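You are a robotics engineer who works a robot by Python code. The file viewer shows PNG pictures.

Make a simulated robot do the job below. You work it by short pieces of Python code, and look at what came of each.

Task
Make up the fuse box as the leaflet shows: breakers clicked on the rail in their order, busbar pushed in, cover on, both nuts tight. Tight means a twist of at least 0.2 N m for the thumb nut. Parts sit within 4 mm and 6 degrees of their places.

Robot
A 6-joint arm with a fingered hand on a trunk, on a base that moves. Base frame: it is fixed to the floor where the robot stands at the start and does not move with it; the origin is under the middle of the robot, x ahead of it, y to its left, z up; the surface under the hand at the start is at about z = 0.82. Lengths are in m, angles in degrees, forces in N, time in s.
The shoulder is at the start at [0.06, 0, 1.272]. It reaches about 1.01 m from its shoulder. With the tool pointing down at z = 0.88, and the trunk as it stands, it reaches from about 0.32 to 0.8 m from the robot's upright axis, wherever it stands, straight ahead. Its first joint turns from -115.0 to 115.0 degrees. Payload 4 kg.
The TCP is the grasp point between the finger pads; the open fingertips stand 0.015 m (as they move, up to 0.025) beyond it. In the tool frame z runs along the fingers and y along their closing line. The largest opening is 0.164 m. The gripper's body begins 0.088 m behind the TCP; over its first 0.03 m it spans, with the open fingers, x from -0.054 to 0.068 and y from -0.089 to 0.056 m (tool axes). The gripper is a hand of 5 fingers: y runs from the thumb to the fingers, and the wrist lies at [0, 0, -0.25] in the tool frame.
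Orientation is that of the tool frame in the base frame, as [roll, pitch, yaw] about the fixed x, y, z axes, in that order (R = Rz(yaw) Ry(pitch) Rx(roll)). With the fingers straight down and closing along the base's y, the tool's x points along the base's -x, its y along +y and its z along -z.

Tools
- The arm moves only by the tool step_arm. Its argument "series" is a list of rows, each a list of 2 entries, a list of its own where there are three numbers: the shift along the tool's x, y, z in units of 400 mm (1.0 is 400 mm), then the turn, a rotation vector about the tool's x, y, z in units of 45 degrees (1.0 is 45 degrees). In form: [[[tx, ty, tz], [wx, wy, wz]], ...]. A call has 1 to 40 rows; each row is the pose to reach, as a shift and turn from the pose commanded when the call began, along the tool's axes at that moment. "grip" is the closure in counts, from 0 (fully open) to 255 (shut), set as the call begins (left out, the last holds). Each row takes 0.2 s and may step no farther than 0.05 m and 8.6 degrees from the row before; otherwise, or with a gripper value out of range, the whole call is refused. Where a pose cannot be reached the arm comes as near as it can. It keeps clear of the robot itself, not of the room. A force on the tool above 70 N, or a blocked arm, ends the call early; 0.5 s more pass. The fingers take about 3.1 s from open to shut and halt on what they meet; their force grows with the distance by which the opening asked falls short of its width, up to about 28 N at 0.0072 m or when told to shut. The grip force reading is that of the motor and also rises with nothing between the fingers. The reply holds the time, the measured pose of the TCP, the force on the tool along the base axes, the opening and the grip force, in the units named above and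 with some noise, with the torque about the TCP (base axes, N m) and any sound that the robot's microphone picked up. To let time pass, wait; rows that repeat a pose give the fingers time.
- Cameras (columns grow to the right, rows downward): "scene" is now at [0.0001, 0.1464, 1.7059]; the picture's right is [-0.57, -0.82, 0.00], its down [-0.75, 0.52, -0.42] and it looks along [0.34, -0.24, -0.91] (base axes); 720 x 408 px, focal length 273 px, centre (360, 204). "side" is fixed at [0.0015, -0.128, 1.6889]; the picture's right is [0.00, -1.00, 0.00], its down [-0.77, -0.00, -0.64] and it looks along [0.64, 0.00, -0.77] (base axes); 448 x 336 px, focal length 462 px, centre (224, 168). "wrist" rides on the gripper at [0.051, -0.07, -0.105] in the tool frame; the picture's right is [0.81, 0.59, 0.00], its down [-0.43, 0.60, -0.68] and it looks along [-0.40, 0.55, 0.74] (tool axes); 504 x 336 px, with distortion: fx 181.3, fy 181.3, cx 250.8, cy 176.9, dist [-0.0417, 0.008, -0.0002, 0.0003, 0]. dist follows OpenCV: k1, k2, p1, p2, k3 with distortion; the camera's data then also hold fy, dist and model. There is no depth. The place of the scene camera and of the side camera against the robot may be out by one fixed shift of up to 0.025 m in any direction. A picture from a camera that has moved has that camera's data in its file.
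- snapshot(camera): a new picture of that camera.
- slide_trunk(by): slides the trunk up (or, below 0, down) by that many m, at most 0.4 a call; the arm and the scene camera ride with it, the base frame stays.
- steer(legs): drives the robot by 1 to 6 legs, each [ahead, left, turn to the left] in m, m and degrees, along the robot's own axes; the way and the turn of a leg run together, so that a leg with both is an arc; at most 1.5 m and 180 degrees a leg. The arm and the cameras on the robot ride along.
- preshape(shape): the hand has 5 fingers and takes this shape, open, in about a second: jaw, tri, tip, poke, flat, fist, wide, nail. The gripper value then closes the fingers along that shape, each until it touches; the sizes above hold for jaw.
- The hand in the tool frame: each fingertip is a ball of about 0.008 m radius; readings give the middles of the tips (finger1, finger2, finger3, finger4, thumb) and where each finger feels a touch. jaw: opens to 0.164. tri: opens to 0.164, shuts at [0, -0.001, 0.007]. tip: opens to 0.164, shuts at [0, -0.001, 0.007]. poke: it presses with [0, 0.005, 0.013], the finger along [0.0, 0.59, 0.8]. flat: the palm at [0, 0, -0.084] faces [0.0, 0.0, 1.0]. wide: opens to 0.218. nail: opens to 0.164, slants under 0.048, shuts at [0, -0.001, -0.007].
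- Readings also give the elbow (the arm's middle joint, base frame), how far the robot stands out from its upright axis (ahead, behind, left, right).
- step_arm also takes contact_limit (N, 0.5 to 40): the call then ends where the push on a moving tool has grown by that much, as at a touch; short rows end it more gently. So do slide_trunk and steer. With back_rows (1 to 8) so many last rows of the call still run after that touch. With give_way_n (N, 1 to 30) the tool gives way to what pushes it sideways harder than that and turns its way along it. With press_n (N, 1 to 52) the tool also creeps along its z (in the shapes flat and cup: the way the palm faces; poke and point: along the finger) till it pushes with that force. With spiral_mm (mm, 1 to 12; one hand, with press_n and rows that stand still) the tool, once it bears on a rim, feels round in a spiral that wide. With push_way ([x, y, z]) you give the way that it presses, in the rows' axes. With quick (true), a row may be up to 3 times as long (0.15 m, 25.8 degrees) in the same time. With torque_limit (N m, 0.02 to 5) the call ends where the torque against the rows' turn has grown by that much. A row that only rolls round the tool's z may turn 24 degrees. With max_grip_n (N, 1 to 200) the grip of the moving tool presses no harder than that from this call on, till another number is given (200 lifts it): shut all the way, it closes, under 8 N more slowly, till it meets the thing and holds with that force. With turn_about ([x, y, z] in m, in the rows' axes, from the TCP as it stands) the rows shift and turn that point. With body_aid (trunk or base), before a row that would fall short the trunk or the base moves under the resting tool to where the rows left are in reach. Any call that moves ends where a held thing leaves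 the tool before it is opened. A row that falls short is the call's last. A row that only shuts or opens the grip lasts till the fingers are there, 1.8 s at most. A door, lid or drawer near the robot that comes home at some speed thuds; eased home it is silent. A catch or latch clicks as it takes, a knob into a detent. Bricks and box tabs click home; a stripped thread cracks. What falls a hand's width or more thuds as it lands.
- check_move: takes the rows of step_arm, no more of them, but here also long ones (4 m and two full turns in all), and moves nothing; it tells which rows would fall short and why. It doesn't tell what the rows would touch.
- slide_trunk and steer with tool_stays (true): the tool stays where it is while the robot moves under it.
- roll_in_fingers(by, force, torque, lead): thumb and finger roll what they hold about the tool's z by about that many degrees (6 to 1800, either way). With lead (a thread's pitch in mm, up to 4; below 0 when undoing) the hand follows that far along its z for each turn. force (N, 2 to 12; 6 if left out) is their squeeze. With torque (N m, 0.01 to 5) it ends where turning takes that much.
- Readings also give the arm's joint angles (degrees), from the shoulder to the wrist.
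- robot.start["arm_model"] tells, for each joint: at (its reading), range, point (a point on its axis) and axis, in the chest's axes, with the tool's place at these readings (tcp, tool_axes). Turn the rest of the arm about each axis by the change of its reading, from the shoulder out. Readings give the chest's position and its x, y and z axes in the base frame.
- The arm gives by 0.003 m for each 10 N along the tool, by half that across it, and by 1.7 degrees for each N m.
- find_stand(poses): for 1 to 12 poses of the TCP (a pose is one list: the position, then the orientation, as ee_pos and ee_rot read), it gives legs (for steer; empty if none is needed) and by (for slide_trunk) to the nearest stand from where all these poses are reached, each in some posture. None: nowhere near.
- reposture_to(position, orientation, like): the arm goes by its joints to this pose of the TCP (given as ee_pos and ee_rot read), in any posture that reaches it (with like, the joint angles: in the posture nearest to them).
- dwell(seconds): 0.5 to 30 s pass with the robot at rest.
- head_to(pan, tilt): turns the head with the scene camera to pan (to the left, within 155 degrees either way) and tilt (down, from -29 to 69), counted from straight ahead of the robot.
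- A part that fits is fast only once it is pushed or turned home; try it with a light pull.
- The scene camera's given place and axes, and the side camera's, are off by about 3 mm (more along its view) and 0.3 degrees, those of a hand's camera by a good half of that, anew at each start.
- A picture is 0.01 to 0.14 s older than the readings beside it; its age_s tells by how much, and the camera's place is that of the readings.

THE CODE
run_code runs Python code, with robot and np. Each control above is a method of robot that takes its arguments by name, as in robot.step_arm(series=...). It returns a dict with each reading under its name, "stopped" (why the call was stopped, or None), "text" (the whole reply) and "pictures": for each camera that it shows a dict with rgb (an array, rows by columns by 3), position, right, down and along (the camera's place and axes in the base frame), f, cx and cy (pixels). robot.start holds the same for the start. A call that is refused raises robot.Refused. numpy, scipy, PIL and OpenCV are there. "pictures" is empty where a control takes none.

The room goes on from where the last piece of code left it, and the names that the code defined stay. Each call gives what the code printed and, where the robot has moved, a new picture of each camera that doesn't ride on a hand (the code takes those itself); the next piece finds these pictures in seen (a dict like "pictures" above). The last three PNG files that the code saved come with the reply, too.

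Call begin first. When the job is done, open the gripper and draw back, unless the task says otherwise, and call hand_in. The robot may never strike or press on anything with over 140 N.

Request:
begin()

```text
The code runs in /workdir/runs/start0.
clock: 0.0
ee_pos: [0.4784, -0.0335, 1.1312]
ee_rot: [-180.0, -0.1, 179.9]
ft_force: [0.7, -0.5, 0.8]
ft_torque: [-0.02, 0.03, 0.02]
gripper_width: 0.1644
finger_force: 0.1
shape: jaw
fingertips: [[0.0855, -0.0273, 0.007], [0.0526, 0.0724, 0.007], [-0.0525, 0.0733, 0.0068], [-0.0851, -0.0282, 0.0069], [-0.0007, -0.0905, 0.008]]
joint angles: [4.5, 8.0, 0.0, 122.8, 0.0, 49.3, -94.5]
elbow: [0.1442, -0.0078, 1.6178]
trunk travel left (down, up): [-0.8, 0.19]
robot x, y, heading: [0.0011, 0.0008, -0.2]
stands out: [0.576, 0.308, 0.308, 0.308]
chest position: [0.0013, 0.0017, 1.2709]
chest axes: [[1.0, 0.0, -0.001], [0.0, 1.0, -0.0007], [0.001, 0.0007, 1.0]]
head pan, tilt: [-34.6, 65.2]
at 0 s; pictures: scene, side
```

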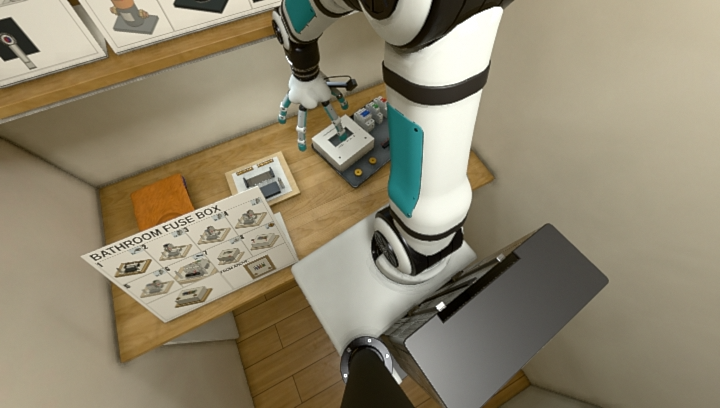

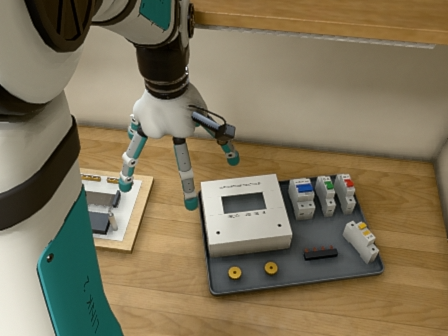

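```python
from PIL import Image
import cv2, json
print(robot.start.keys())
print(robot.start['arm_model'])
for k,v in robot.start['pictures'].items():
    print(k,{a:b for a,b in v.items() if a!='rgb'})
def save(p,name,s=2,crop=None):
    im=p['rgb'] if isinstance(p,dict) else p
    if crop: im=im[crop[1]:crop[3],crop[0]:crop[2]]
    Image.fromarray(im).resize((int(im.shape[1]*s),int(im.shape[0]*s)),Image.LANCZOS).save(name)
save(robot.start['pictures']['scene'],'a.png',5,(70,170,320,330))
r=robot.snapshot(camera='wrist')
print(r.keys())
print({a:b for a,b in r['pictures']['wrist'].items() if a!='rgb'})
save(r['pictures']['wrist'],'b.png',3)
save(robot.start['pictures']['side'],'c.png',3)
```

```text
dict_keys(['stopped', 'text', 'clock', 'ee_pos', 'ee_rot', 'ft_force', 'ft_torque', 'gripper_width', 'finger_force', 'shape', 'fingertips', 'joint angles', 'elbow', 'trunk travel left (down, up)', 'robot x, y, heading', 'stands out', 'chest position', 'chest axes', 'head pan, tilt', 'pictures', 'arm_model'])
{'at': [4.53, 7.96, 0.0, 122.76, -0.01, 49.28, -94.53], 'range': [[-112.0, 112.0], [-18.0, 155.0], [0.0, 0.0], [2.0, 147.0], [-164.0, 164.0], [-81.0, 81.0], [-172.0, 172.0]], 'point': [[0.0589, -0.0009, -0.0996], [0.0588, -0.0009, 0.0004], [0.0733, -0.0022, 0.1052], [0.1456, -0.0081, 0.3444], [0.2688, -0.0178, 0.2897], [0.4766, -0.0341, 0.1105], [0.4767, -0.0341, 0.0405]], 'axis': [[0.001, 0.0007, -1.0], [0.079, 0.9969, 0.0008], [0.0, 0.0, 0.0], [0.079, 0.9969, 0.0008], [0.7562, -0.0594, -0.6517], [0.0789, 0.9969, 0.0007], [0.001, 0.0007, -1.0]], 'slides': [False, False, False, False, False, False, False], 'tcp': [0.4769, -0.0339, -0.1395], 'tool_axes': [[-1.0, -0.0001, -0.001], [-0.0001, 1.0, 0.0007], [0.001, 0.0007, -1.0]]}
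scene {'position': array([1.0000e-04, 1.4640e-01, 1.7059e+00]), 'right': array([-0.5683, -0.8228,  0.0011]), 'down': array([-0.7471,  0.5154, -0.4198]), 'along': array([ 0.3448, -0.2394, -0.9076]), 'f': 273.0, 'cx': 360.0, 'cy': 204.0, 'age_s': 0.082}
wrist {'position': array([ 0.4292, -0.103 ,  1.2359]), 'right': array([-0.8091,  0.5876,  0.0012]), 'down': array([0.4333, 0.5953, 0.6766]), 'along': array([ 0.3969,  0.548 , -0.7363]), 'f': 181.3, 'cx': 250.8, 'cy': 176.9, 'fy': 181.3, 'dist': array([-0.0417,  0.008 , -0.0002,  0.0003,  0.    ]), 'model': 'radial', 'age_s': 0.081}
side {'position': array([ 1.5000e-03, -1.2800e-01,  1.6889e+00]), 'right': array([ 0.0015, -1.    ,  0.    ]), 'down': array([-0.7701, -0.0012, -0.6379]), 'along': array([ 0.6379,  0.001 , -0.7701]), 'f': 461.6, 'cx': 224.0, 'cy': 168.0, 'age_s': 0.085}
dict_keys(['stopped', 'text', 'taken', 'pictures'])
{'position': array([ 0.4292, -0.103 ,  1.2359]), 'right': array([-0.8091,  0.5876,  0.0012]), 'down': array([0.4333, 0.5953, 0.6766]), 'along': array([ 0.3969,  0.548 , -0.7363]), 'f': 181.3, 'cx': 250.8, 'cy': 176.9, 'fy': 181.3, 'dist': array([-0.0417,  0.008 , -0.0002,  0.0003,  0.    ]), 'model': 'radial', 'age_s': 0.081}
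at 0 s; pictures: a.png, b.png, c.png
```

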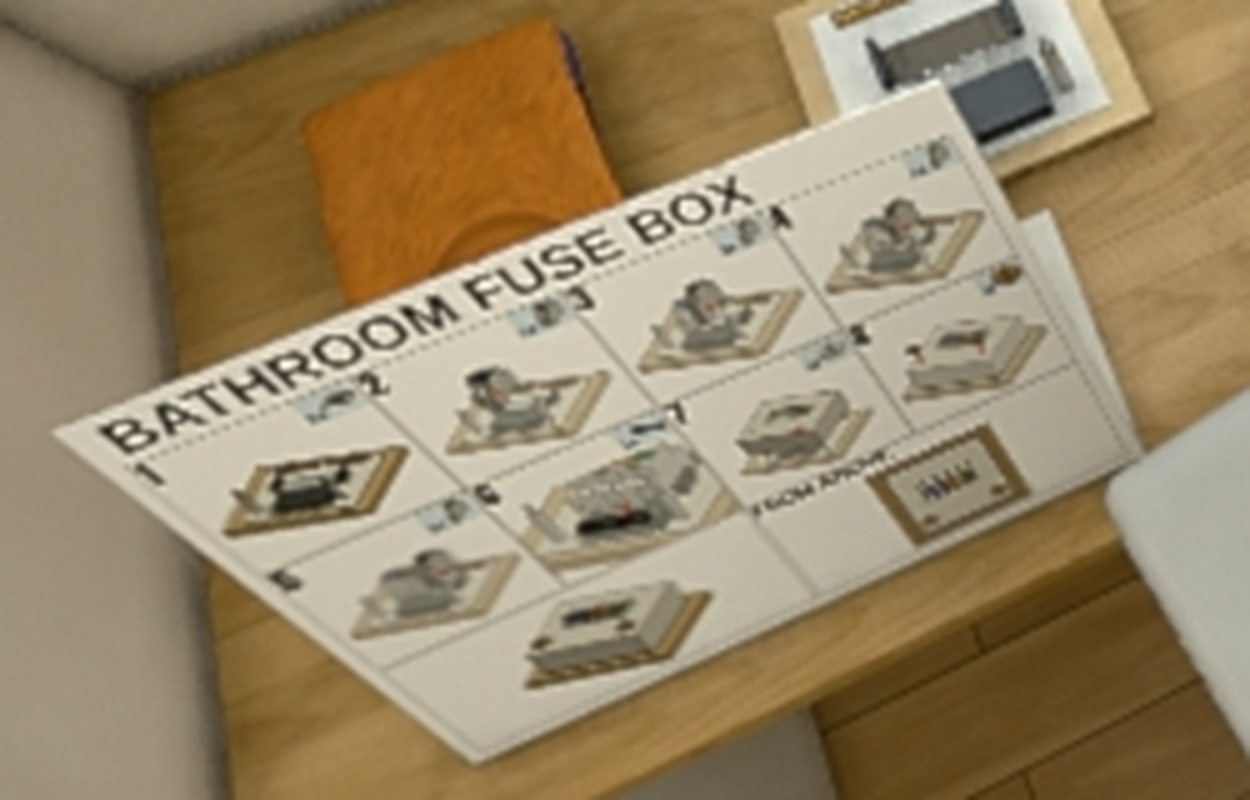

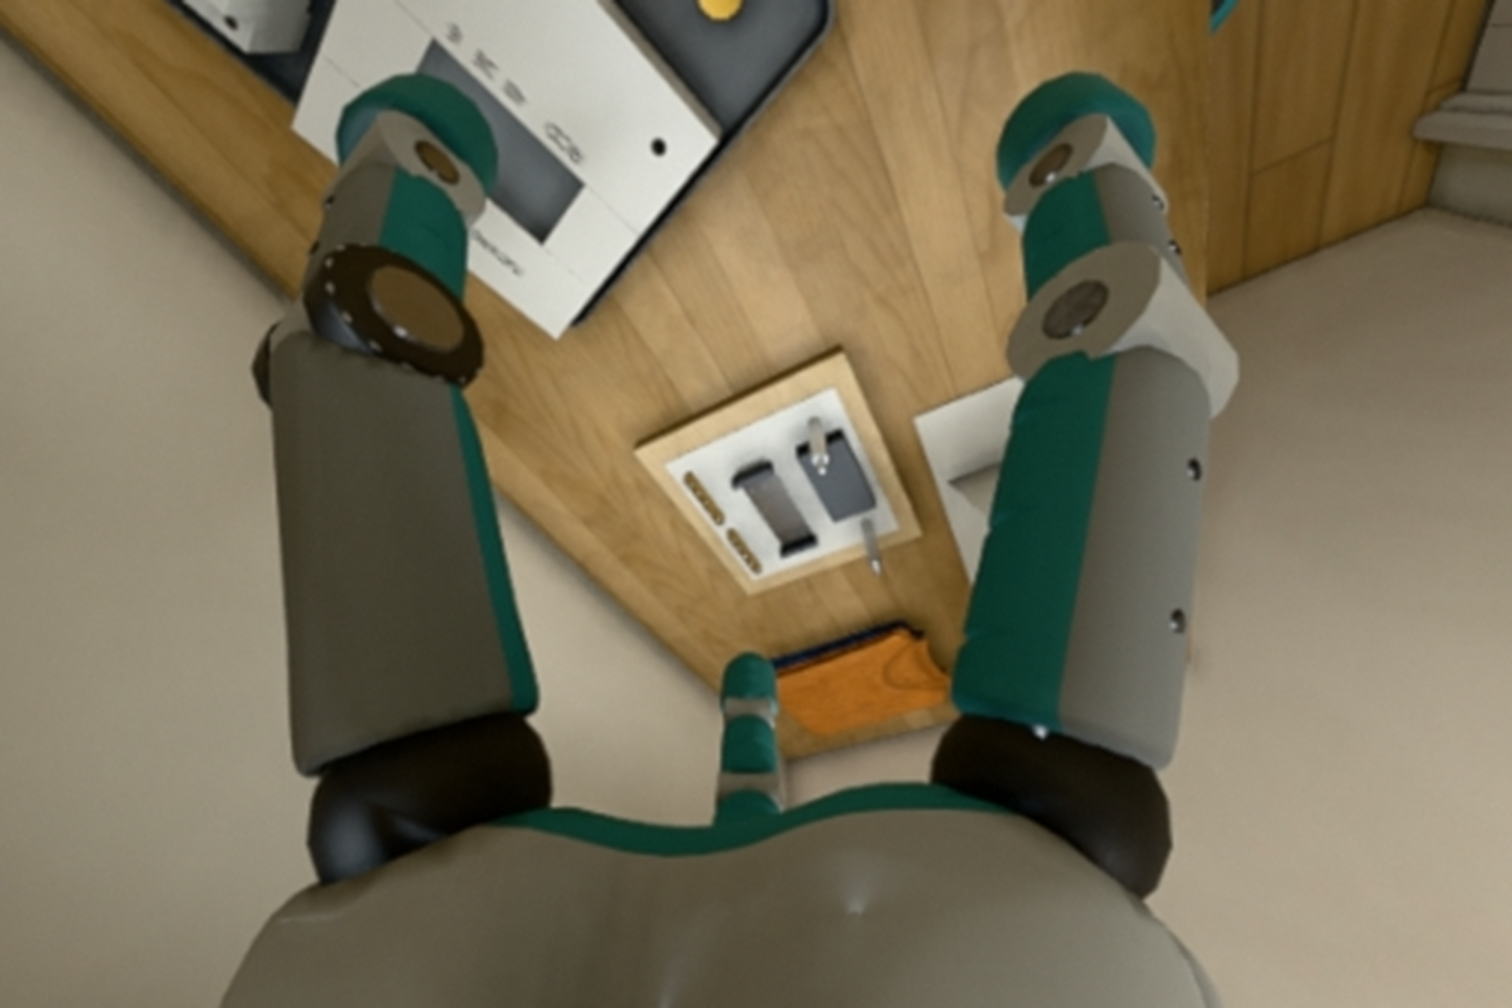

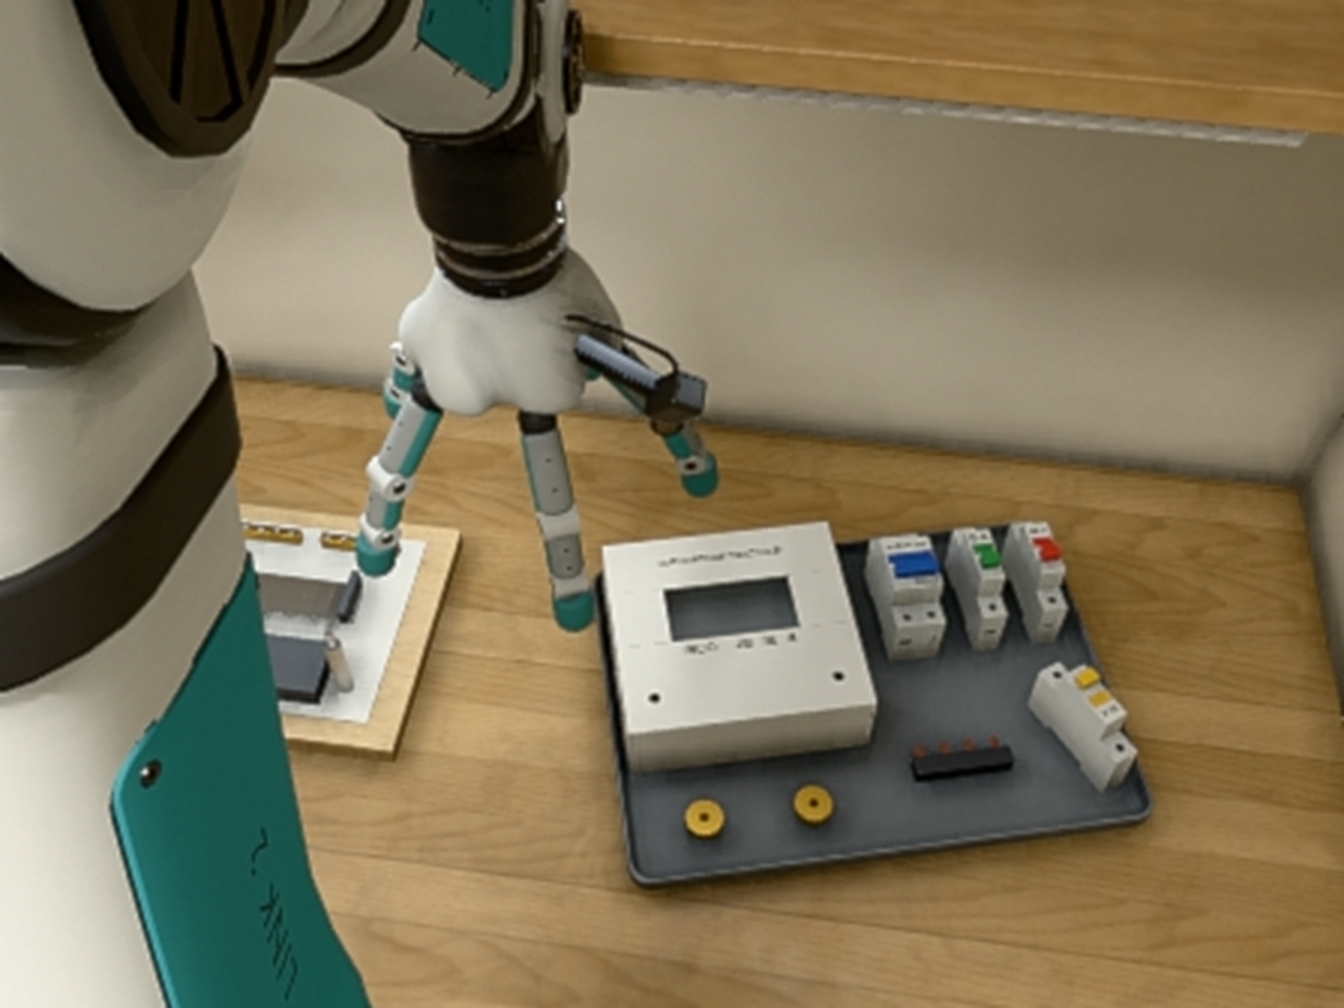

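```python
from scipy.spatial.transform import Rotation as Rot
np.set_printoptions(precision=4,suppress=True,linewidth=150)
r=robot.head_to(pan=30,tilt=55)
print(r['text'])
p1=robot.snapshot(camera='scene')['pictures']['scene']
save(p1,'a.png',2)
r=robot.head_to(pan=0,tilt=25)
p2=robot.snapshot(camera='scene')['pictures']['scene']
save(p2,'b.png',2)
for p in (p1,p2): print({a:b for a,b in p.items() if a!='rgb'})
```

```text
clock: 1.8
ee_pos: [0.4803, -0.0316, 1.1311]
ee_rot: [-179.9, -0.1, 179.9]
ft_force: [-0.5, 0.1, -0.6]
ft_torque: [0.0, 0.0, -0.01]
gripper_width: 0.1644
finger_force: 0.1
shape: jaw
fingertips: [[0.0855, -0.0273, 0.007], [0.0526, 0.0724, 0.007], [-0.0525, 0.0733, 0.0068], [-0.0851, -0.0282, 0.0069], [-0.0007, -0.0905, 0.008]]
joint angles: [4.5, 8.0, 0.0, 122.6, -0.1, 49.4, -94.5]
elbow: [0.1461, -0.0092, 1.6175]
trunk travel left (down, up): [-0.8, 0.19]
robot x, y, heading: [0.0011, 0.0008, -0.2]
stands out: [0.576, 0.308, 0.308, 0.308]
chest position: [0.0013, 0.0018, 1.2709]
chest axes: [[1.0, 0.0, -0.001], [0.0, 1.0, -0.0008], [0.001, 0.0008, 1.0]]
head pan, tilt: [30.0, 55.0]
{'position': array([0.0165, 0.23  , 1.7198]), 'right': array([ 0.4999, -0.8661,  0.0002]), 'down': array([-0.7104, -0.4101, -0.572 ]), 'along': array([ 0.4955,  0.2858, -0.8202]), 'f': 273.0, 'cx': 360.0, 'cy': 204.0, 'age_s': 0.094}
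{'position': array([0.0566, 0.1868, 1.7739]), 'right': array([-0.0006, -1.    ,  0.0008]), 'down': array([-0.4228, -0.0004, -0.9062]), 'along': array([ 0.9062, -0.0009, -0.4228]), 'f': 273.0, 'cx': 360.0, 'cy': 204.0, 'age_s': 0.073}
at 3 s; pictures: scene, side, a.png, b.png
```

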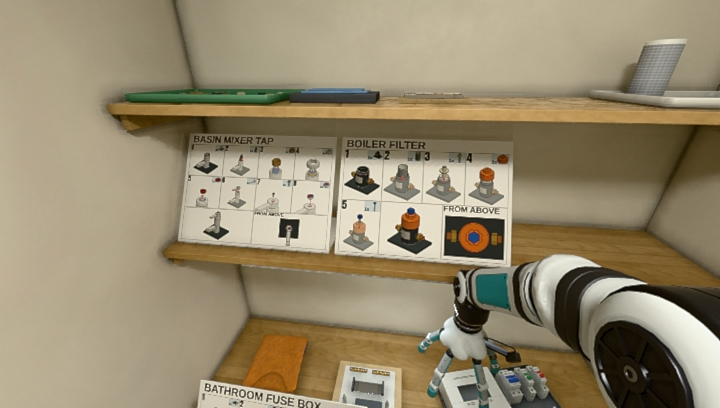

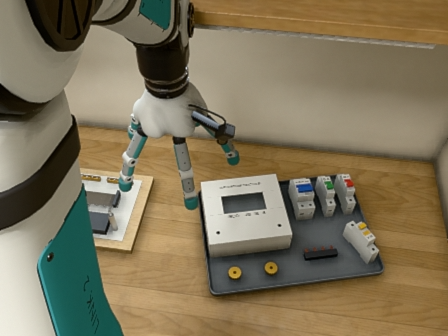

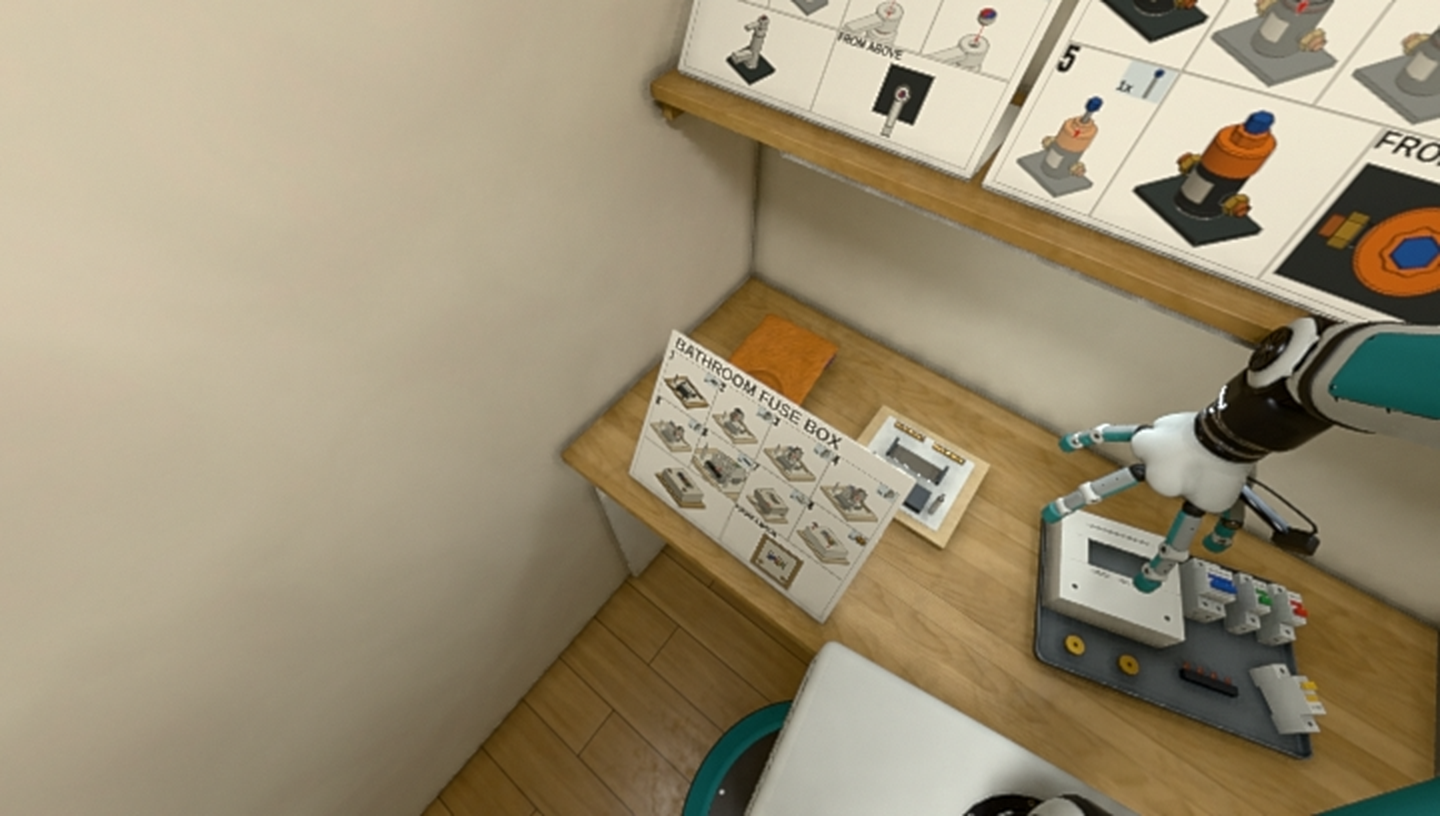

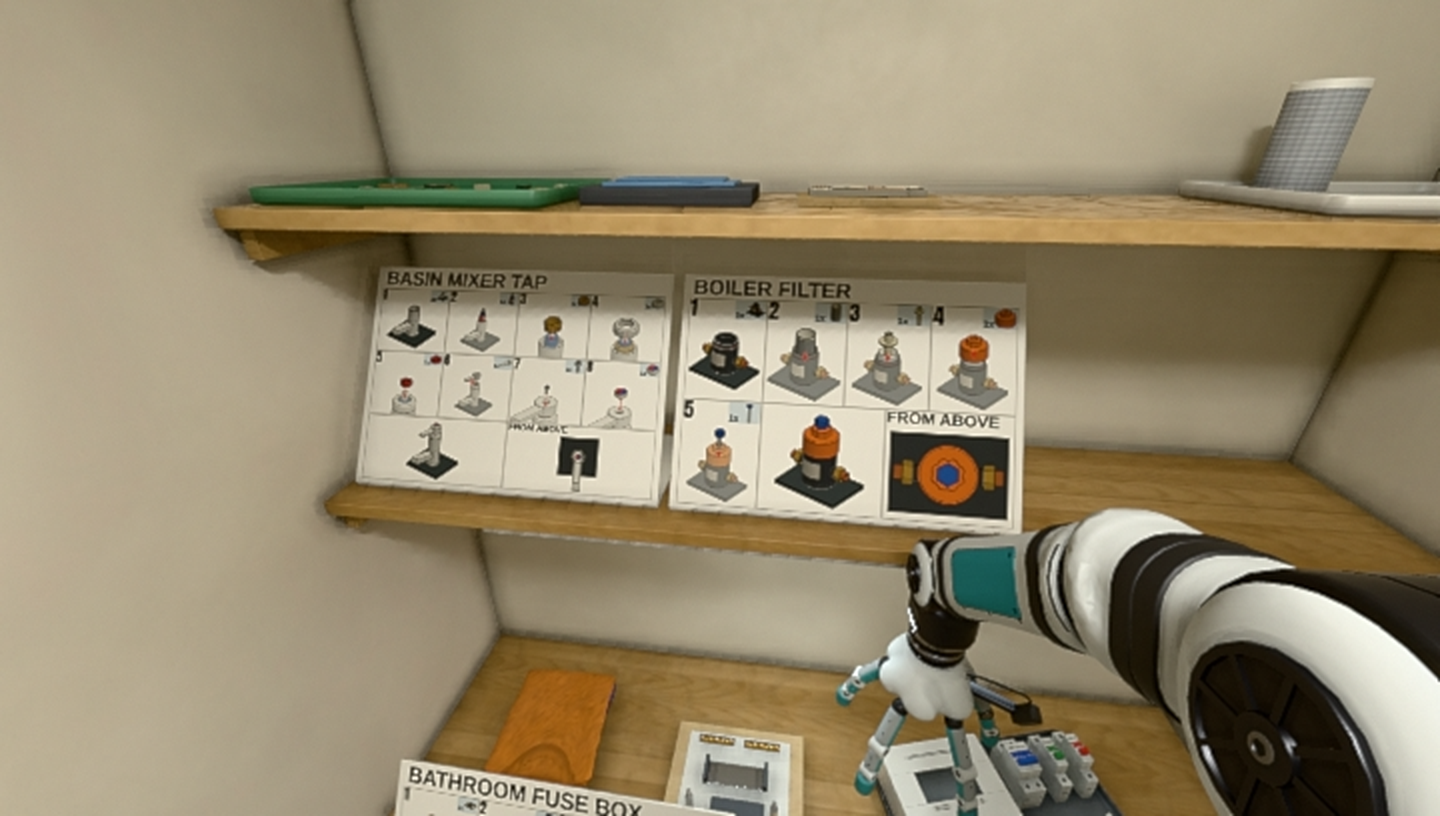

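```python
def ray(p,u,v):
    if 'dist' in p:
        K=np.array([[p['f'],0,p['cx']],[0,p['fy'],p['cy']],[0,0,1]])
        x,y=cv2.undistortPoints(np.array([[[u,v]]],float),K,np.array(p['dist'],float))[0,0]
    else:
        x,y=(u-p['cx'])/p['f'],(v-p['cy'])/p['f']
    d=np.array(p['along'])+x*np.array(p['right'])+y*np.array(p['down'])
    return np.array(p['position']),d/np.linalg.norm(d)
def onz(p,u,v,z):
    o,d=ray(p,u,v); return o+d*(z-o[2])/d[2]
def tri(*obs):
    A=np.zeros((3,3));b=np.zeros(3)
    for p,u,v in obs:
        o,d=ray(p,u,v);M=np.eye(3)-np.outer(d,d);A+=M;b+=M@o
    X=np.linalg.solve(A,b)
    return X,[float(np.round(np.linalg.norm(np.cross(X-ray(p,u,v)[0],ray(p,u,v)[1])),4)) for p,u,v in obs]
def proj(p,X):
    X=np.atleast_2d(X)-np.array(p['position'])
    z=X@p['along'];x=X@p['right']/z;y=X@p['down']/z
    if 'dist' in p:
        k1,k2,p1_,p2_,k3=p['dist'];r2=x*x+y*y;s=1+k1*r2+k2*r2**2+k3*r2**3
        x,y=x*s+2*p1_*x*y+p2_*(r2+2*x*x),y*s+p1_*(r2+2*y*y)+2*p2_*x*y
    return np.stack([p['cx']+p['f']*x,p['cy']+p.get('fy',p['f'])*y],-1)
s0=robot.start['pictures']['scene'];sd=robot.start['pictures']['side']
print('leaflet TL',tri((s0,81,256),(p1,337,165),(p2,200,380)))
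print('leaflet TR',tri((s0,257.5,186),(p1,457,240)))
print('leaflet BL',onz(s0,165,322,.82),onz(p1,315,236,.82))
print('leaflet BR',onz(s0,298,262,.82),onz(p1,412,310,.82))
print('corner back-left',onz(s0,98,187,.82),onz(p1,376,138,.82),onz(p2,250,317,.82))
print('corner front-left',onz(s0,121,361,.82),onz(p1,281,228,.82))
print('corner back-right',onz(sd,433,162,.82))
print('shelf left corner',tri((p1,326,43),(p2,163,253)))
print('boiler BL',tri((p1,491,93),(p2,335,254)),tri((p1,491,93),(p2,335,254),(s0,116,53)))
print('basin BR',tri((p1,486,90),(p2,329,252),(s0,107,56)))
print('board',onz(sd,154,177,.835),onz(sd,131,251,.835),onz(p1,494,232,.835),onz(p1,473,273,.835),onz(p1,443,203,.835))
print('tray',onz(sd,211,294,.83),onz(sd,384,272,.83))
print('nuts',tri((sd,235,272),(p1,537.5,322.5)),tri((sd,271,268),(p1,564.5,332)))
```

```text
leaflet TL (array([0.4908, 0.5863, 1.0864]), [0.0013, 0.0017, 0.0014])
leaflet TR (array([0.4492, 0.173 , 1.0531]), [0.0012, 0.0012])
leaflet BL [0.3479 0.6106 0.82  ] [0.351  0.6159 0.82  ]
leaflet BR [0.2801 0.197  0.82  ] [0.2883 0.1968 0.82  ]
corner back-left [0.9404 0.6665 0.82  ] [0.9356 0.671  0.82  ] [0.9307 0.667  0.82  ]
corner front-left [0.318  0.7452 0.82  ] [0.3146 0.7472 0.82  ]
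corner back-right [ 0.7413 -0.6433  0.82  ]
shelf left corner (array([0.6264, 0.6829, 1.3731]), [0.0021, 0.0021])
boiler BL (array([0.633 , 0.251 , 1.3653]), [0.0014, 0.0014]) (array([0.6239, 0.2504, 1.3717]), [0.0016, 0.0017, 0.0009])
basin BR (array([0.6309, 0.2652, 1.3706]), [0.0008, 0.0013, 0.0018])
board [0.6809 0.0385 0.835 ] [0.4832 0.0672 0.835 ] [0.6891 0.0474 0.835 ] [0.4961 0.0683 0.835 ] [0.7196 0.2559 0.835 ]
tray [ 0.3905 -0.1018  0.83  ] [ 0.4385 -0.4531  0.83  ]
nuts (array([ 0.4421, -0.15  ,  0.827 ]), [0.0022, 0.0022]) (array([ 0.4527, -0.2243,  0.8273]), [0.0037, 0.0037])
at 3 s; pictures: none, as the robot has not moved
```

```python
LOG=[]
last={}
def upd(r):
    global last
    if 'ee_pos' in r: last=r
    return r
def pose(r=None):
    r=r or last
    return np.array(r['ee_pos'],float),Rot.from_euler('xyz',r['ee_rot'],degrees=True)
def brief(r,tag=''):
    ks=['ee_pos','ee_rot','ft_force','ft_torque','gripper_width','finger_force']
    print(tag,' '.join(f"{k}={r.get(k)}" for k in ks),'STOP:'+str(r['stopped']) if r['stopped'] else '')
    std={'clock','ee_pos','ee_rot','ft_force','ft_torque','gripper_width','finger_force','shape','fingertips','joint angles','elbow','trunk travel left (down, up)','robot x, y, heading','stands out','chest position','chest axes','head pan, tilt'}
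    for l in r['text'].split('\n'):
        if l.split(':')[0] not in std and l.strip(): print('    >',l)
for i in range(5):
    r=upd(robot.dwell(seconds=0.5));brief(r)
def Rdown(yaw,tilt=None):
    # tool down; yaw=0 -> tool y along base +y, tool x along -x
    return Rot.from_euler('z',yaw,degrees=True)*Rot.from_matrix(np.diag([-1.,1,-1]))
def rows_to(P,R,P0=None,R0=None,step=0.03,ang=6.0,n=None):
    if P0 is None: P0,R0=pose()
    d=R0.inv().apply(np.array(P)-P0);w=(R0.inv()*R).as_rotvec(degrees=True)
    n=n or max(1,int(np.ceil(max(np.linalg.norm(d)/step,np.linalg.norm(w)/ang))))
    return [[list(map(float,d*(i+1)/n/0.4)),list(map(float,w*(i+1)/n/45))] for i in range(n)]
# camera azimuth at yaw 0 is 54 deg
for P,yaw in [((0.2,0.38,1.03),-62),((0.22,0.3,1.03),-62),((0.25,0.5,1.03),-62)]:
    rr=robot.check_move(series=rows_to(P,Rdown(yaw),n=1));print(rr['text'])
```

```text
 ee_pos=[0.4803, -0.0317, 1.1311] ee_rot=[-179.9, -0.1, 179.9] ft_force=[0.4, -0.3, 0.4] ft_torque=[-0.01, 0.01, 0.03] gripper_width=0.1644 finger_force=0.1 
    > mean force: [-0.21, -0.02, 0.09]
 ee_pos=[0.4803, -0.0317, 1.1311] ee_rot=[-179.9, -0.1, 179.9] ft_force=[-0.2, 0.3, -0.5] ft_torque=[0.01, -0.02, 0.01] gripper_width=0.1644 finger_force=0.0 
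    > mean force: [0.43, 0.18, 0.19]
 ee_pos=[0.4803, -0.0317, 1.1311] ee_rot=[-179.9, -0.1, 179.9] ft_force=[-0.4, 0.0, 1.0] ft_torque=[0.0, 0.01, -0.01] gripper_width=0.1644 finger_force=0.0 
    > mean force: [-0.06, 0.21, -0.03]
 ee_pos=[0.4803, -0.0317, 1.1311] ee_rot=[-179.9, -0.1, 179.9] ft_force=[1.0, 0.0, 0.6] ft_torque=[0.01, -0.02, -0.02] gripper_width=0.1644 finger_force=0.0 
    > mean force: [-0.26, 0.1, -0.39]
 ee_pos=[0.4803, -0.0317, 1.1311] ee_rot=[-179.9, -0.1, 179.9] ft_force=[-1.0, 0.2, 0.1] ft_torque=[-0.01, 0.0, 0.0] gripper_width=0.1644 finger_force=0.0 
    > mean force: [-0.06, 0.02, -0.14]
every row is in reach
fingertips at the last pose, as now bent (base frame): [[0.132, 0.44, 1.024], [0.237, 0.459, 1.024], [0.286, 0.366, 1.024], [0.212, 0.29, 1.024], [0.118, 0.336, 1.024]]
would fall short: row 1 (row 1: the arm would meet the robot's body; short by 0.099 m and 14.0 degrees; another posture of the arm reaches the last pose; with body_aid the robot looks for a place from which the rows are in reach)
fingertips at the last pose, as now bent (base frame): [[0.152, 0.36, 1.024], [0.257, 0.379, 1.024], [0.307, 0.286, 1.024], [0.233, 0.21, 1.024], [0.138, 0.256, 1.024]]
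every row is in reach
fingertips at the last pose, as now bent (base frame): [[0.182, 0.56, 1.024], [0.286, 0.58, 1.024], [0.336, 0.486, 1.024], [0.262, 0.41, 1.024], [0.167, 0.456, 1.024]]
at 6 s; pictures: scene, side
```

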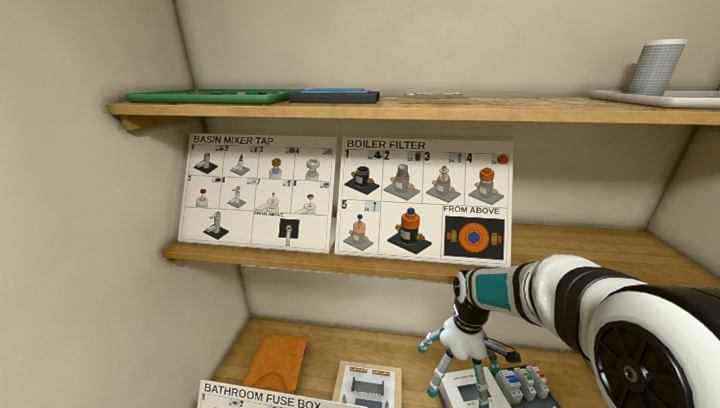

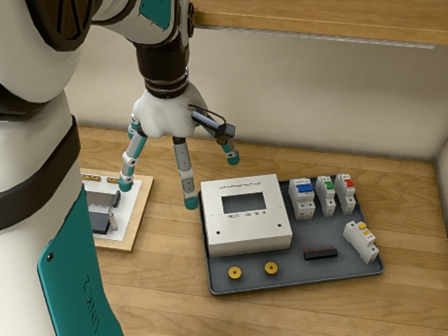

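```python
def go(P,R=None,step=0.03,ang=6.0,hold=0,check=True,quiet=False,**kw):
    P0,R0=pose()
    if R is None: R=R0
    rows=rows_to(P,R,step=step,ang=ang)
    if len(rows)+hold>40:
        # split
        f=0.5
        Pm=P0+(np.array(P)-P0)*f; Rm=R0*Rot.from_rotvec((R0.inv()*R).as_rotvec()*f)
        r=go(Pm,Rm,step,ang,0,check,True,**kw)
        if r['stopped']: brief(r,'mid');return r
        return go(P,R,step,ang,hold,check,quiet,**kw)
    if check:
        c=robot.check_move(series=rows)
        if 'every row is in reach' not in c['text']:
            print(c['text']);raise RuntimeError('unreachable')
    r=upd(robot.step_arm(series=rows+[rows[-1]]*hold,**kw))
    if not quiet or r['stopped']: brief(r)
    return r
PICS={}
def snap(name=None,cam='wrist'):
    p=robot.snapshot(camera=cam)['pictures'][cam]
    p['ee']=pose()
    if name: PICS[name]=p
    return p
upd(robot.head_to(pan=35,tilt=55))
go((0.40,0.05,1.17),Rdown(-20))
go((0.30,0.33,1.17),Rdown(-55))
go((0.22,0.42,1.15),Rdown(-62))
print(last['joint angles'])
p=snap('l0');save(np.ascontiguousarray(p['rgb'][::-1,::-1]),'a.png',3)
```

```text
ee_pos=[0.3975, 0.048, 1.1723] ee_rot=[-180.0, -0.1, 159.9] ft_force=[0.0, 0.2, -0.4] ft_torque=[0.02, -0.01, 0.02] gripper_width=0.1644 finger_force=0.1 
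    > joints allow a turn about the tool's z of: [230.0, -110.0]
 ee_pos=[0.2994, 0.3317, 1.1696] ee_rot=[-179.9, 0.2, 125.6] ft_force=[-0.9, -0.8, 0.6] ft_torque=[-0.02, 0.02, -0.01] gripper_width=0.1644 finger_force=0.1 
    > joints allow a turn about the tool's z of: [150.0, -190.0]
 ee_pos=[0.2211, 0.4189, 1.148] ee_rot=[179.8, -0.2, 117.5] ft_force=[-0.5, -0.4, 0.4] ft_torque=[-0.01, -0.02, -0.01] gripper_width=0.1644 finger_force=0.0 
    > joints allow a turn about the tool's z of: [130.0, -210.0]
[-69.0, 9.9, 0.0, 117.4, 0.1, 52.3, 41.4]
at 13 s; pictures: scene, side, a.png
```

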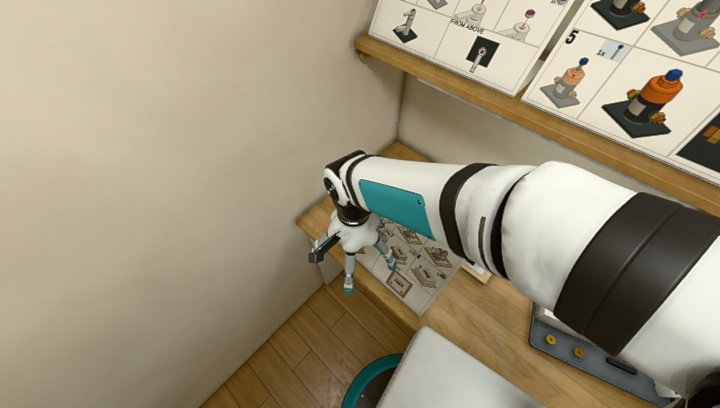

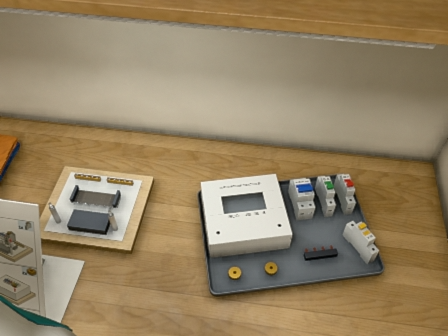

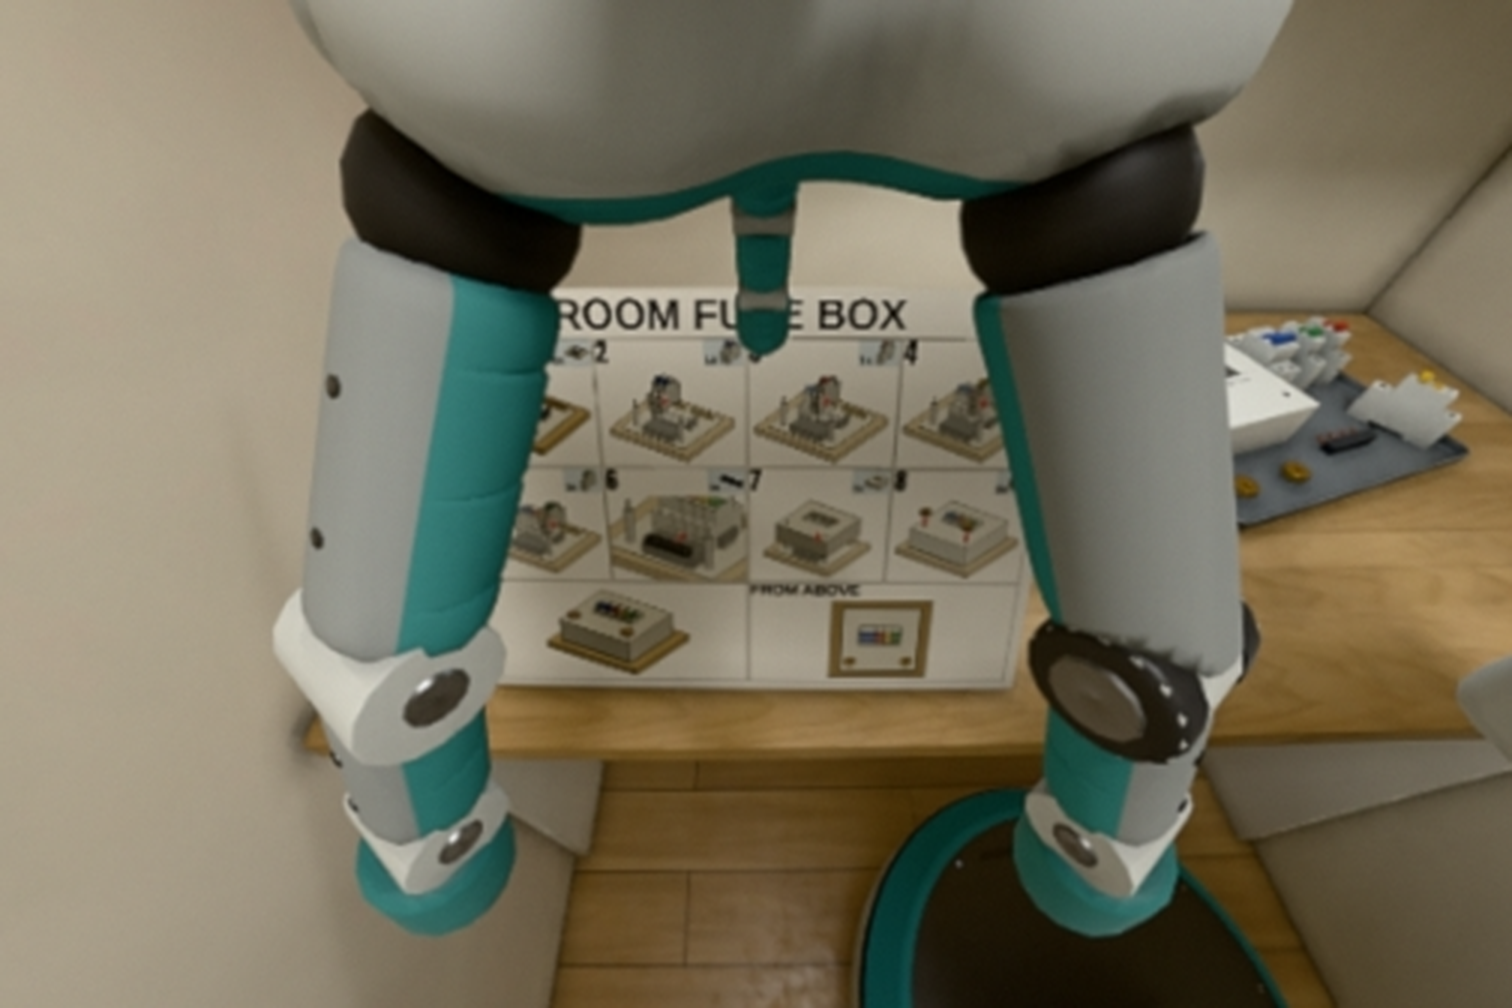

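```python
N=np.array([0.989,-0.146,0]);T=np.array([0.146,0.989,0]);Z=np.array([0,0,1.])
def flip(p): return np.ascontiguousarray(p['rgb'][::-1,::-1])
go(N*0.2+T*0.53+Z*1.0,Rdown(-62))
p=snap('l1');save(flip(p),'a.png',5,(140,60,370,300))
go(N*0.2+T*0.38+Z*1.0,Rdown(-62))
p=snap('l2');save(flip(p),'b.png',5,(140,60,370,300))
```

```text
ee_pos=[0.2742, 0.4953, 1.0008] ee_rot=[-179.8, 0.0, 118.0] ft_force=[0.1, 0.1, 0.4] ft_torque=[-0.01, 0.02, 0.0] gripper_width=0.1644 finger_force=0.1 
    > joints allow a turn about the tool's z of: [130.0, -210.0]
 ee_pos=[0.2545, 0.3464, 0.9999] ee_rot=[179.8, -0.2, 117.9] ft_force=[-0.6, -0.2, 0.9] ft_torque=[0.03, 0.03, -0.01] gripper_width=0.1644 finger_force=0.0 
    > joints allow a turn about the tool's z of: [140.0, -200.0]
at 16 s; pictures: scene, side, a.png, b.png
```

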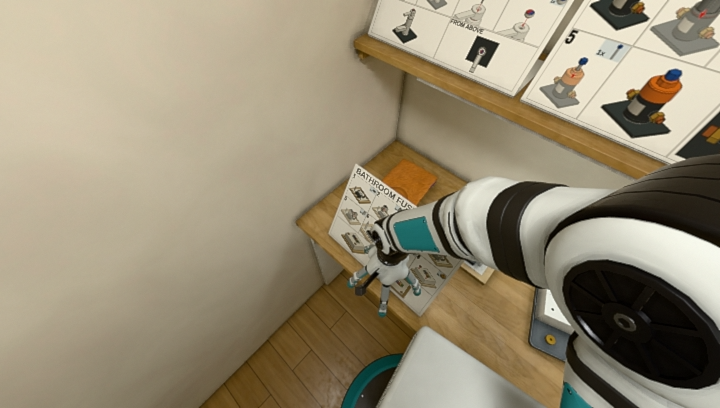

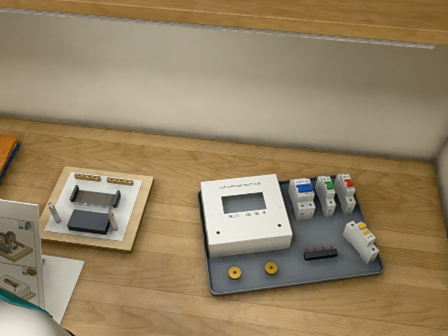

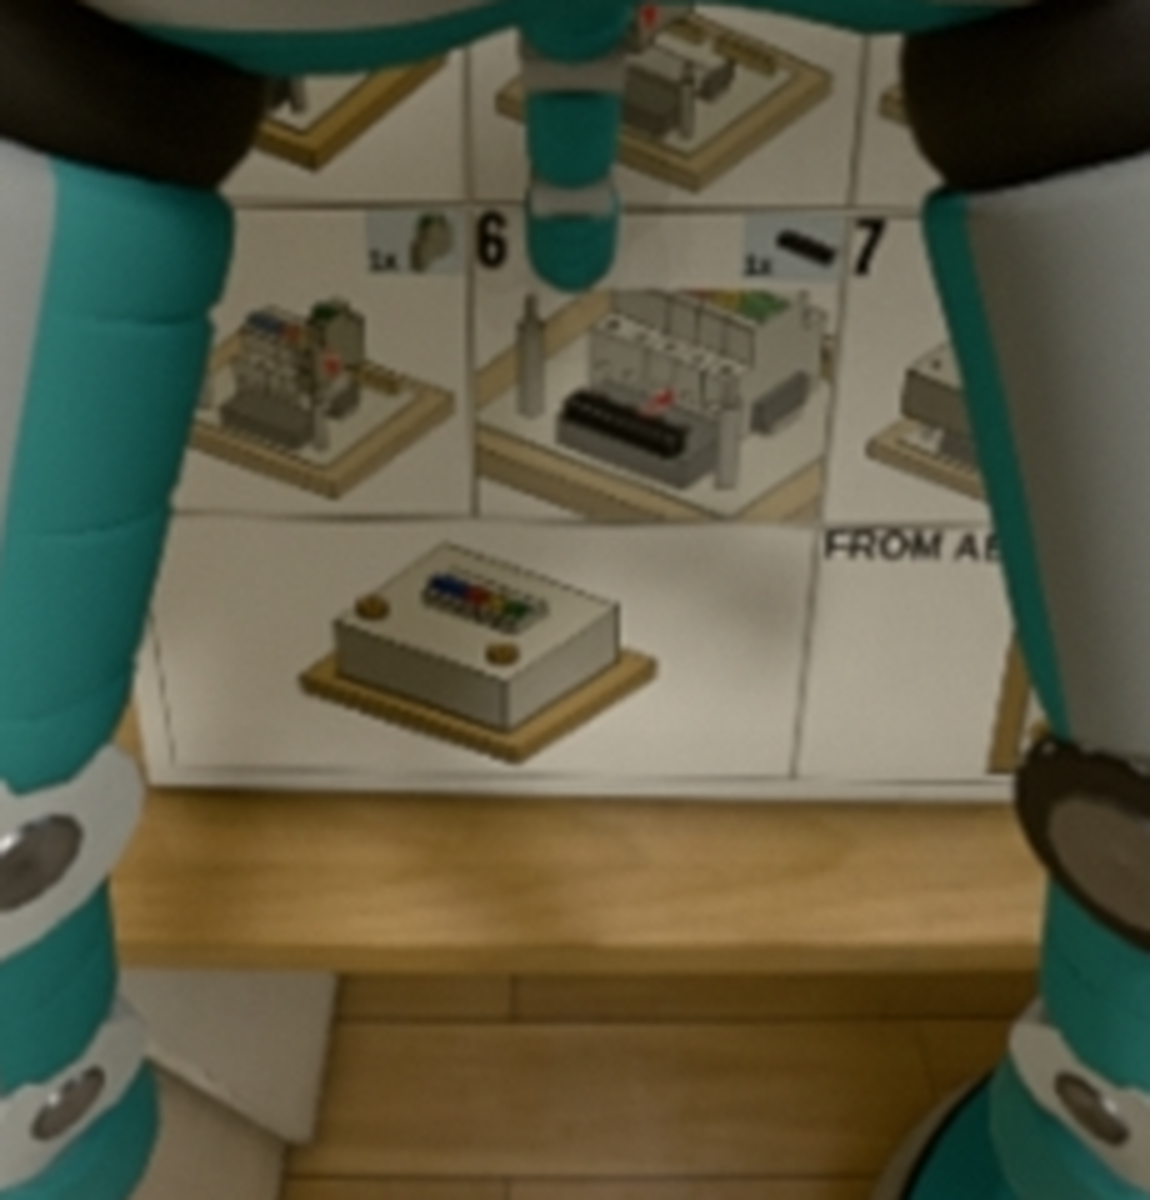

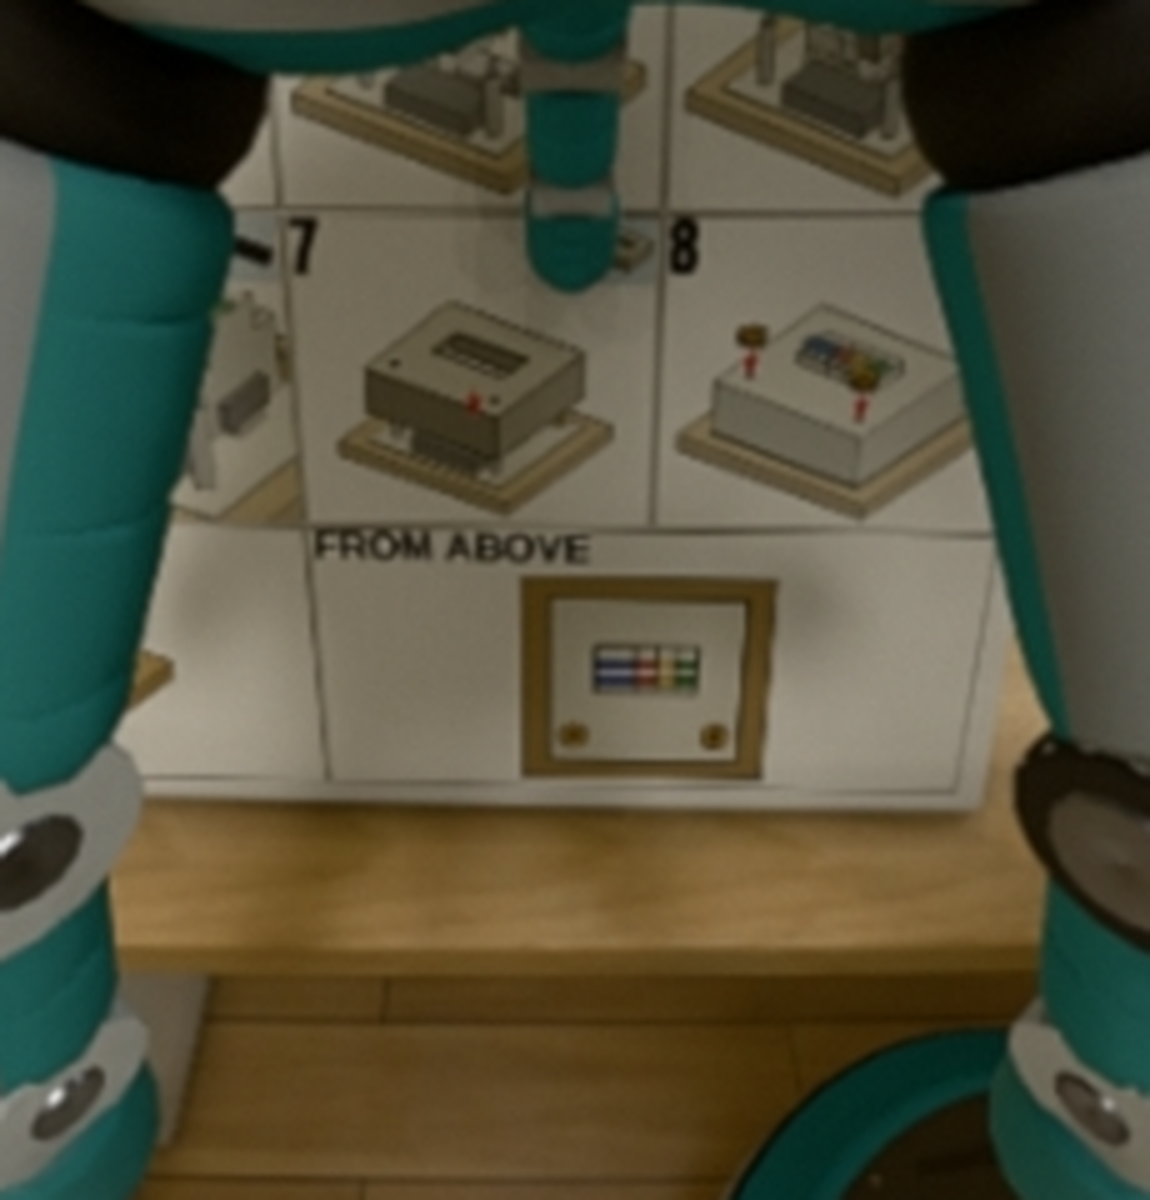

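```python
go(N*0.255+T*0.35+Z*1.09,Rdown(-62))
p=snap('l3');save(flip(p),'a.png',6,(150,70,360,220))
go(N*0.255+T*0.54+Z*1.09,Rdown(-62))
p=snap('l4');save(flip(p),'b.png',6,(150,70,360,220))
```

```text
ee_pos=[0.3011, 0.3086, 1.0922] ee_rot=[-180.0, 0.4, 118.0] ft_force=[0.9, 0.1, 0.3] ft_torque=[-0.04, 0.0, -0.01] gripper_width=0.1644 finger_force=0.0 
    > joints allow a turn about the tool's z of: [140.0, -190.0]
 ee_pos=[0.3307, 0.4977, 1.0873] ee_rot=[179.9, 0.3, 118.0] ft_force=[-0.2, 0.8, -0.4] ft_torque=[0.01, -0.02, -0.02] gripper_width=0.1644 finger_force=0.0 
    > joints allow a turn about the tool's z of: [140.0, -200.0]
at 19 s; pictures: scene, side, a.png, b.png
```

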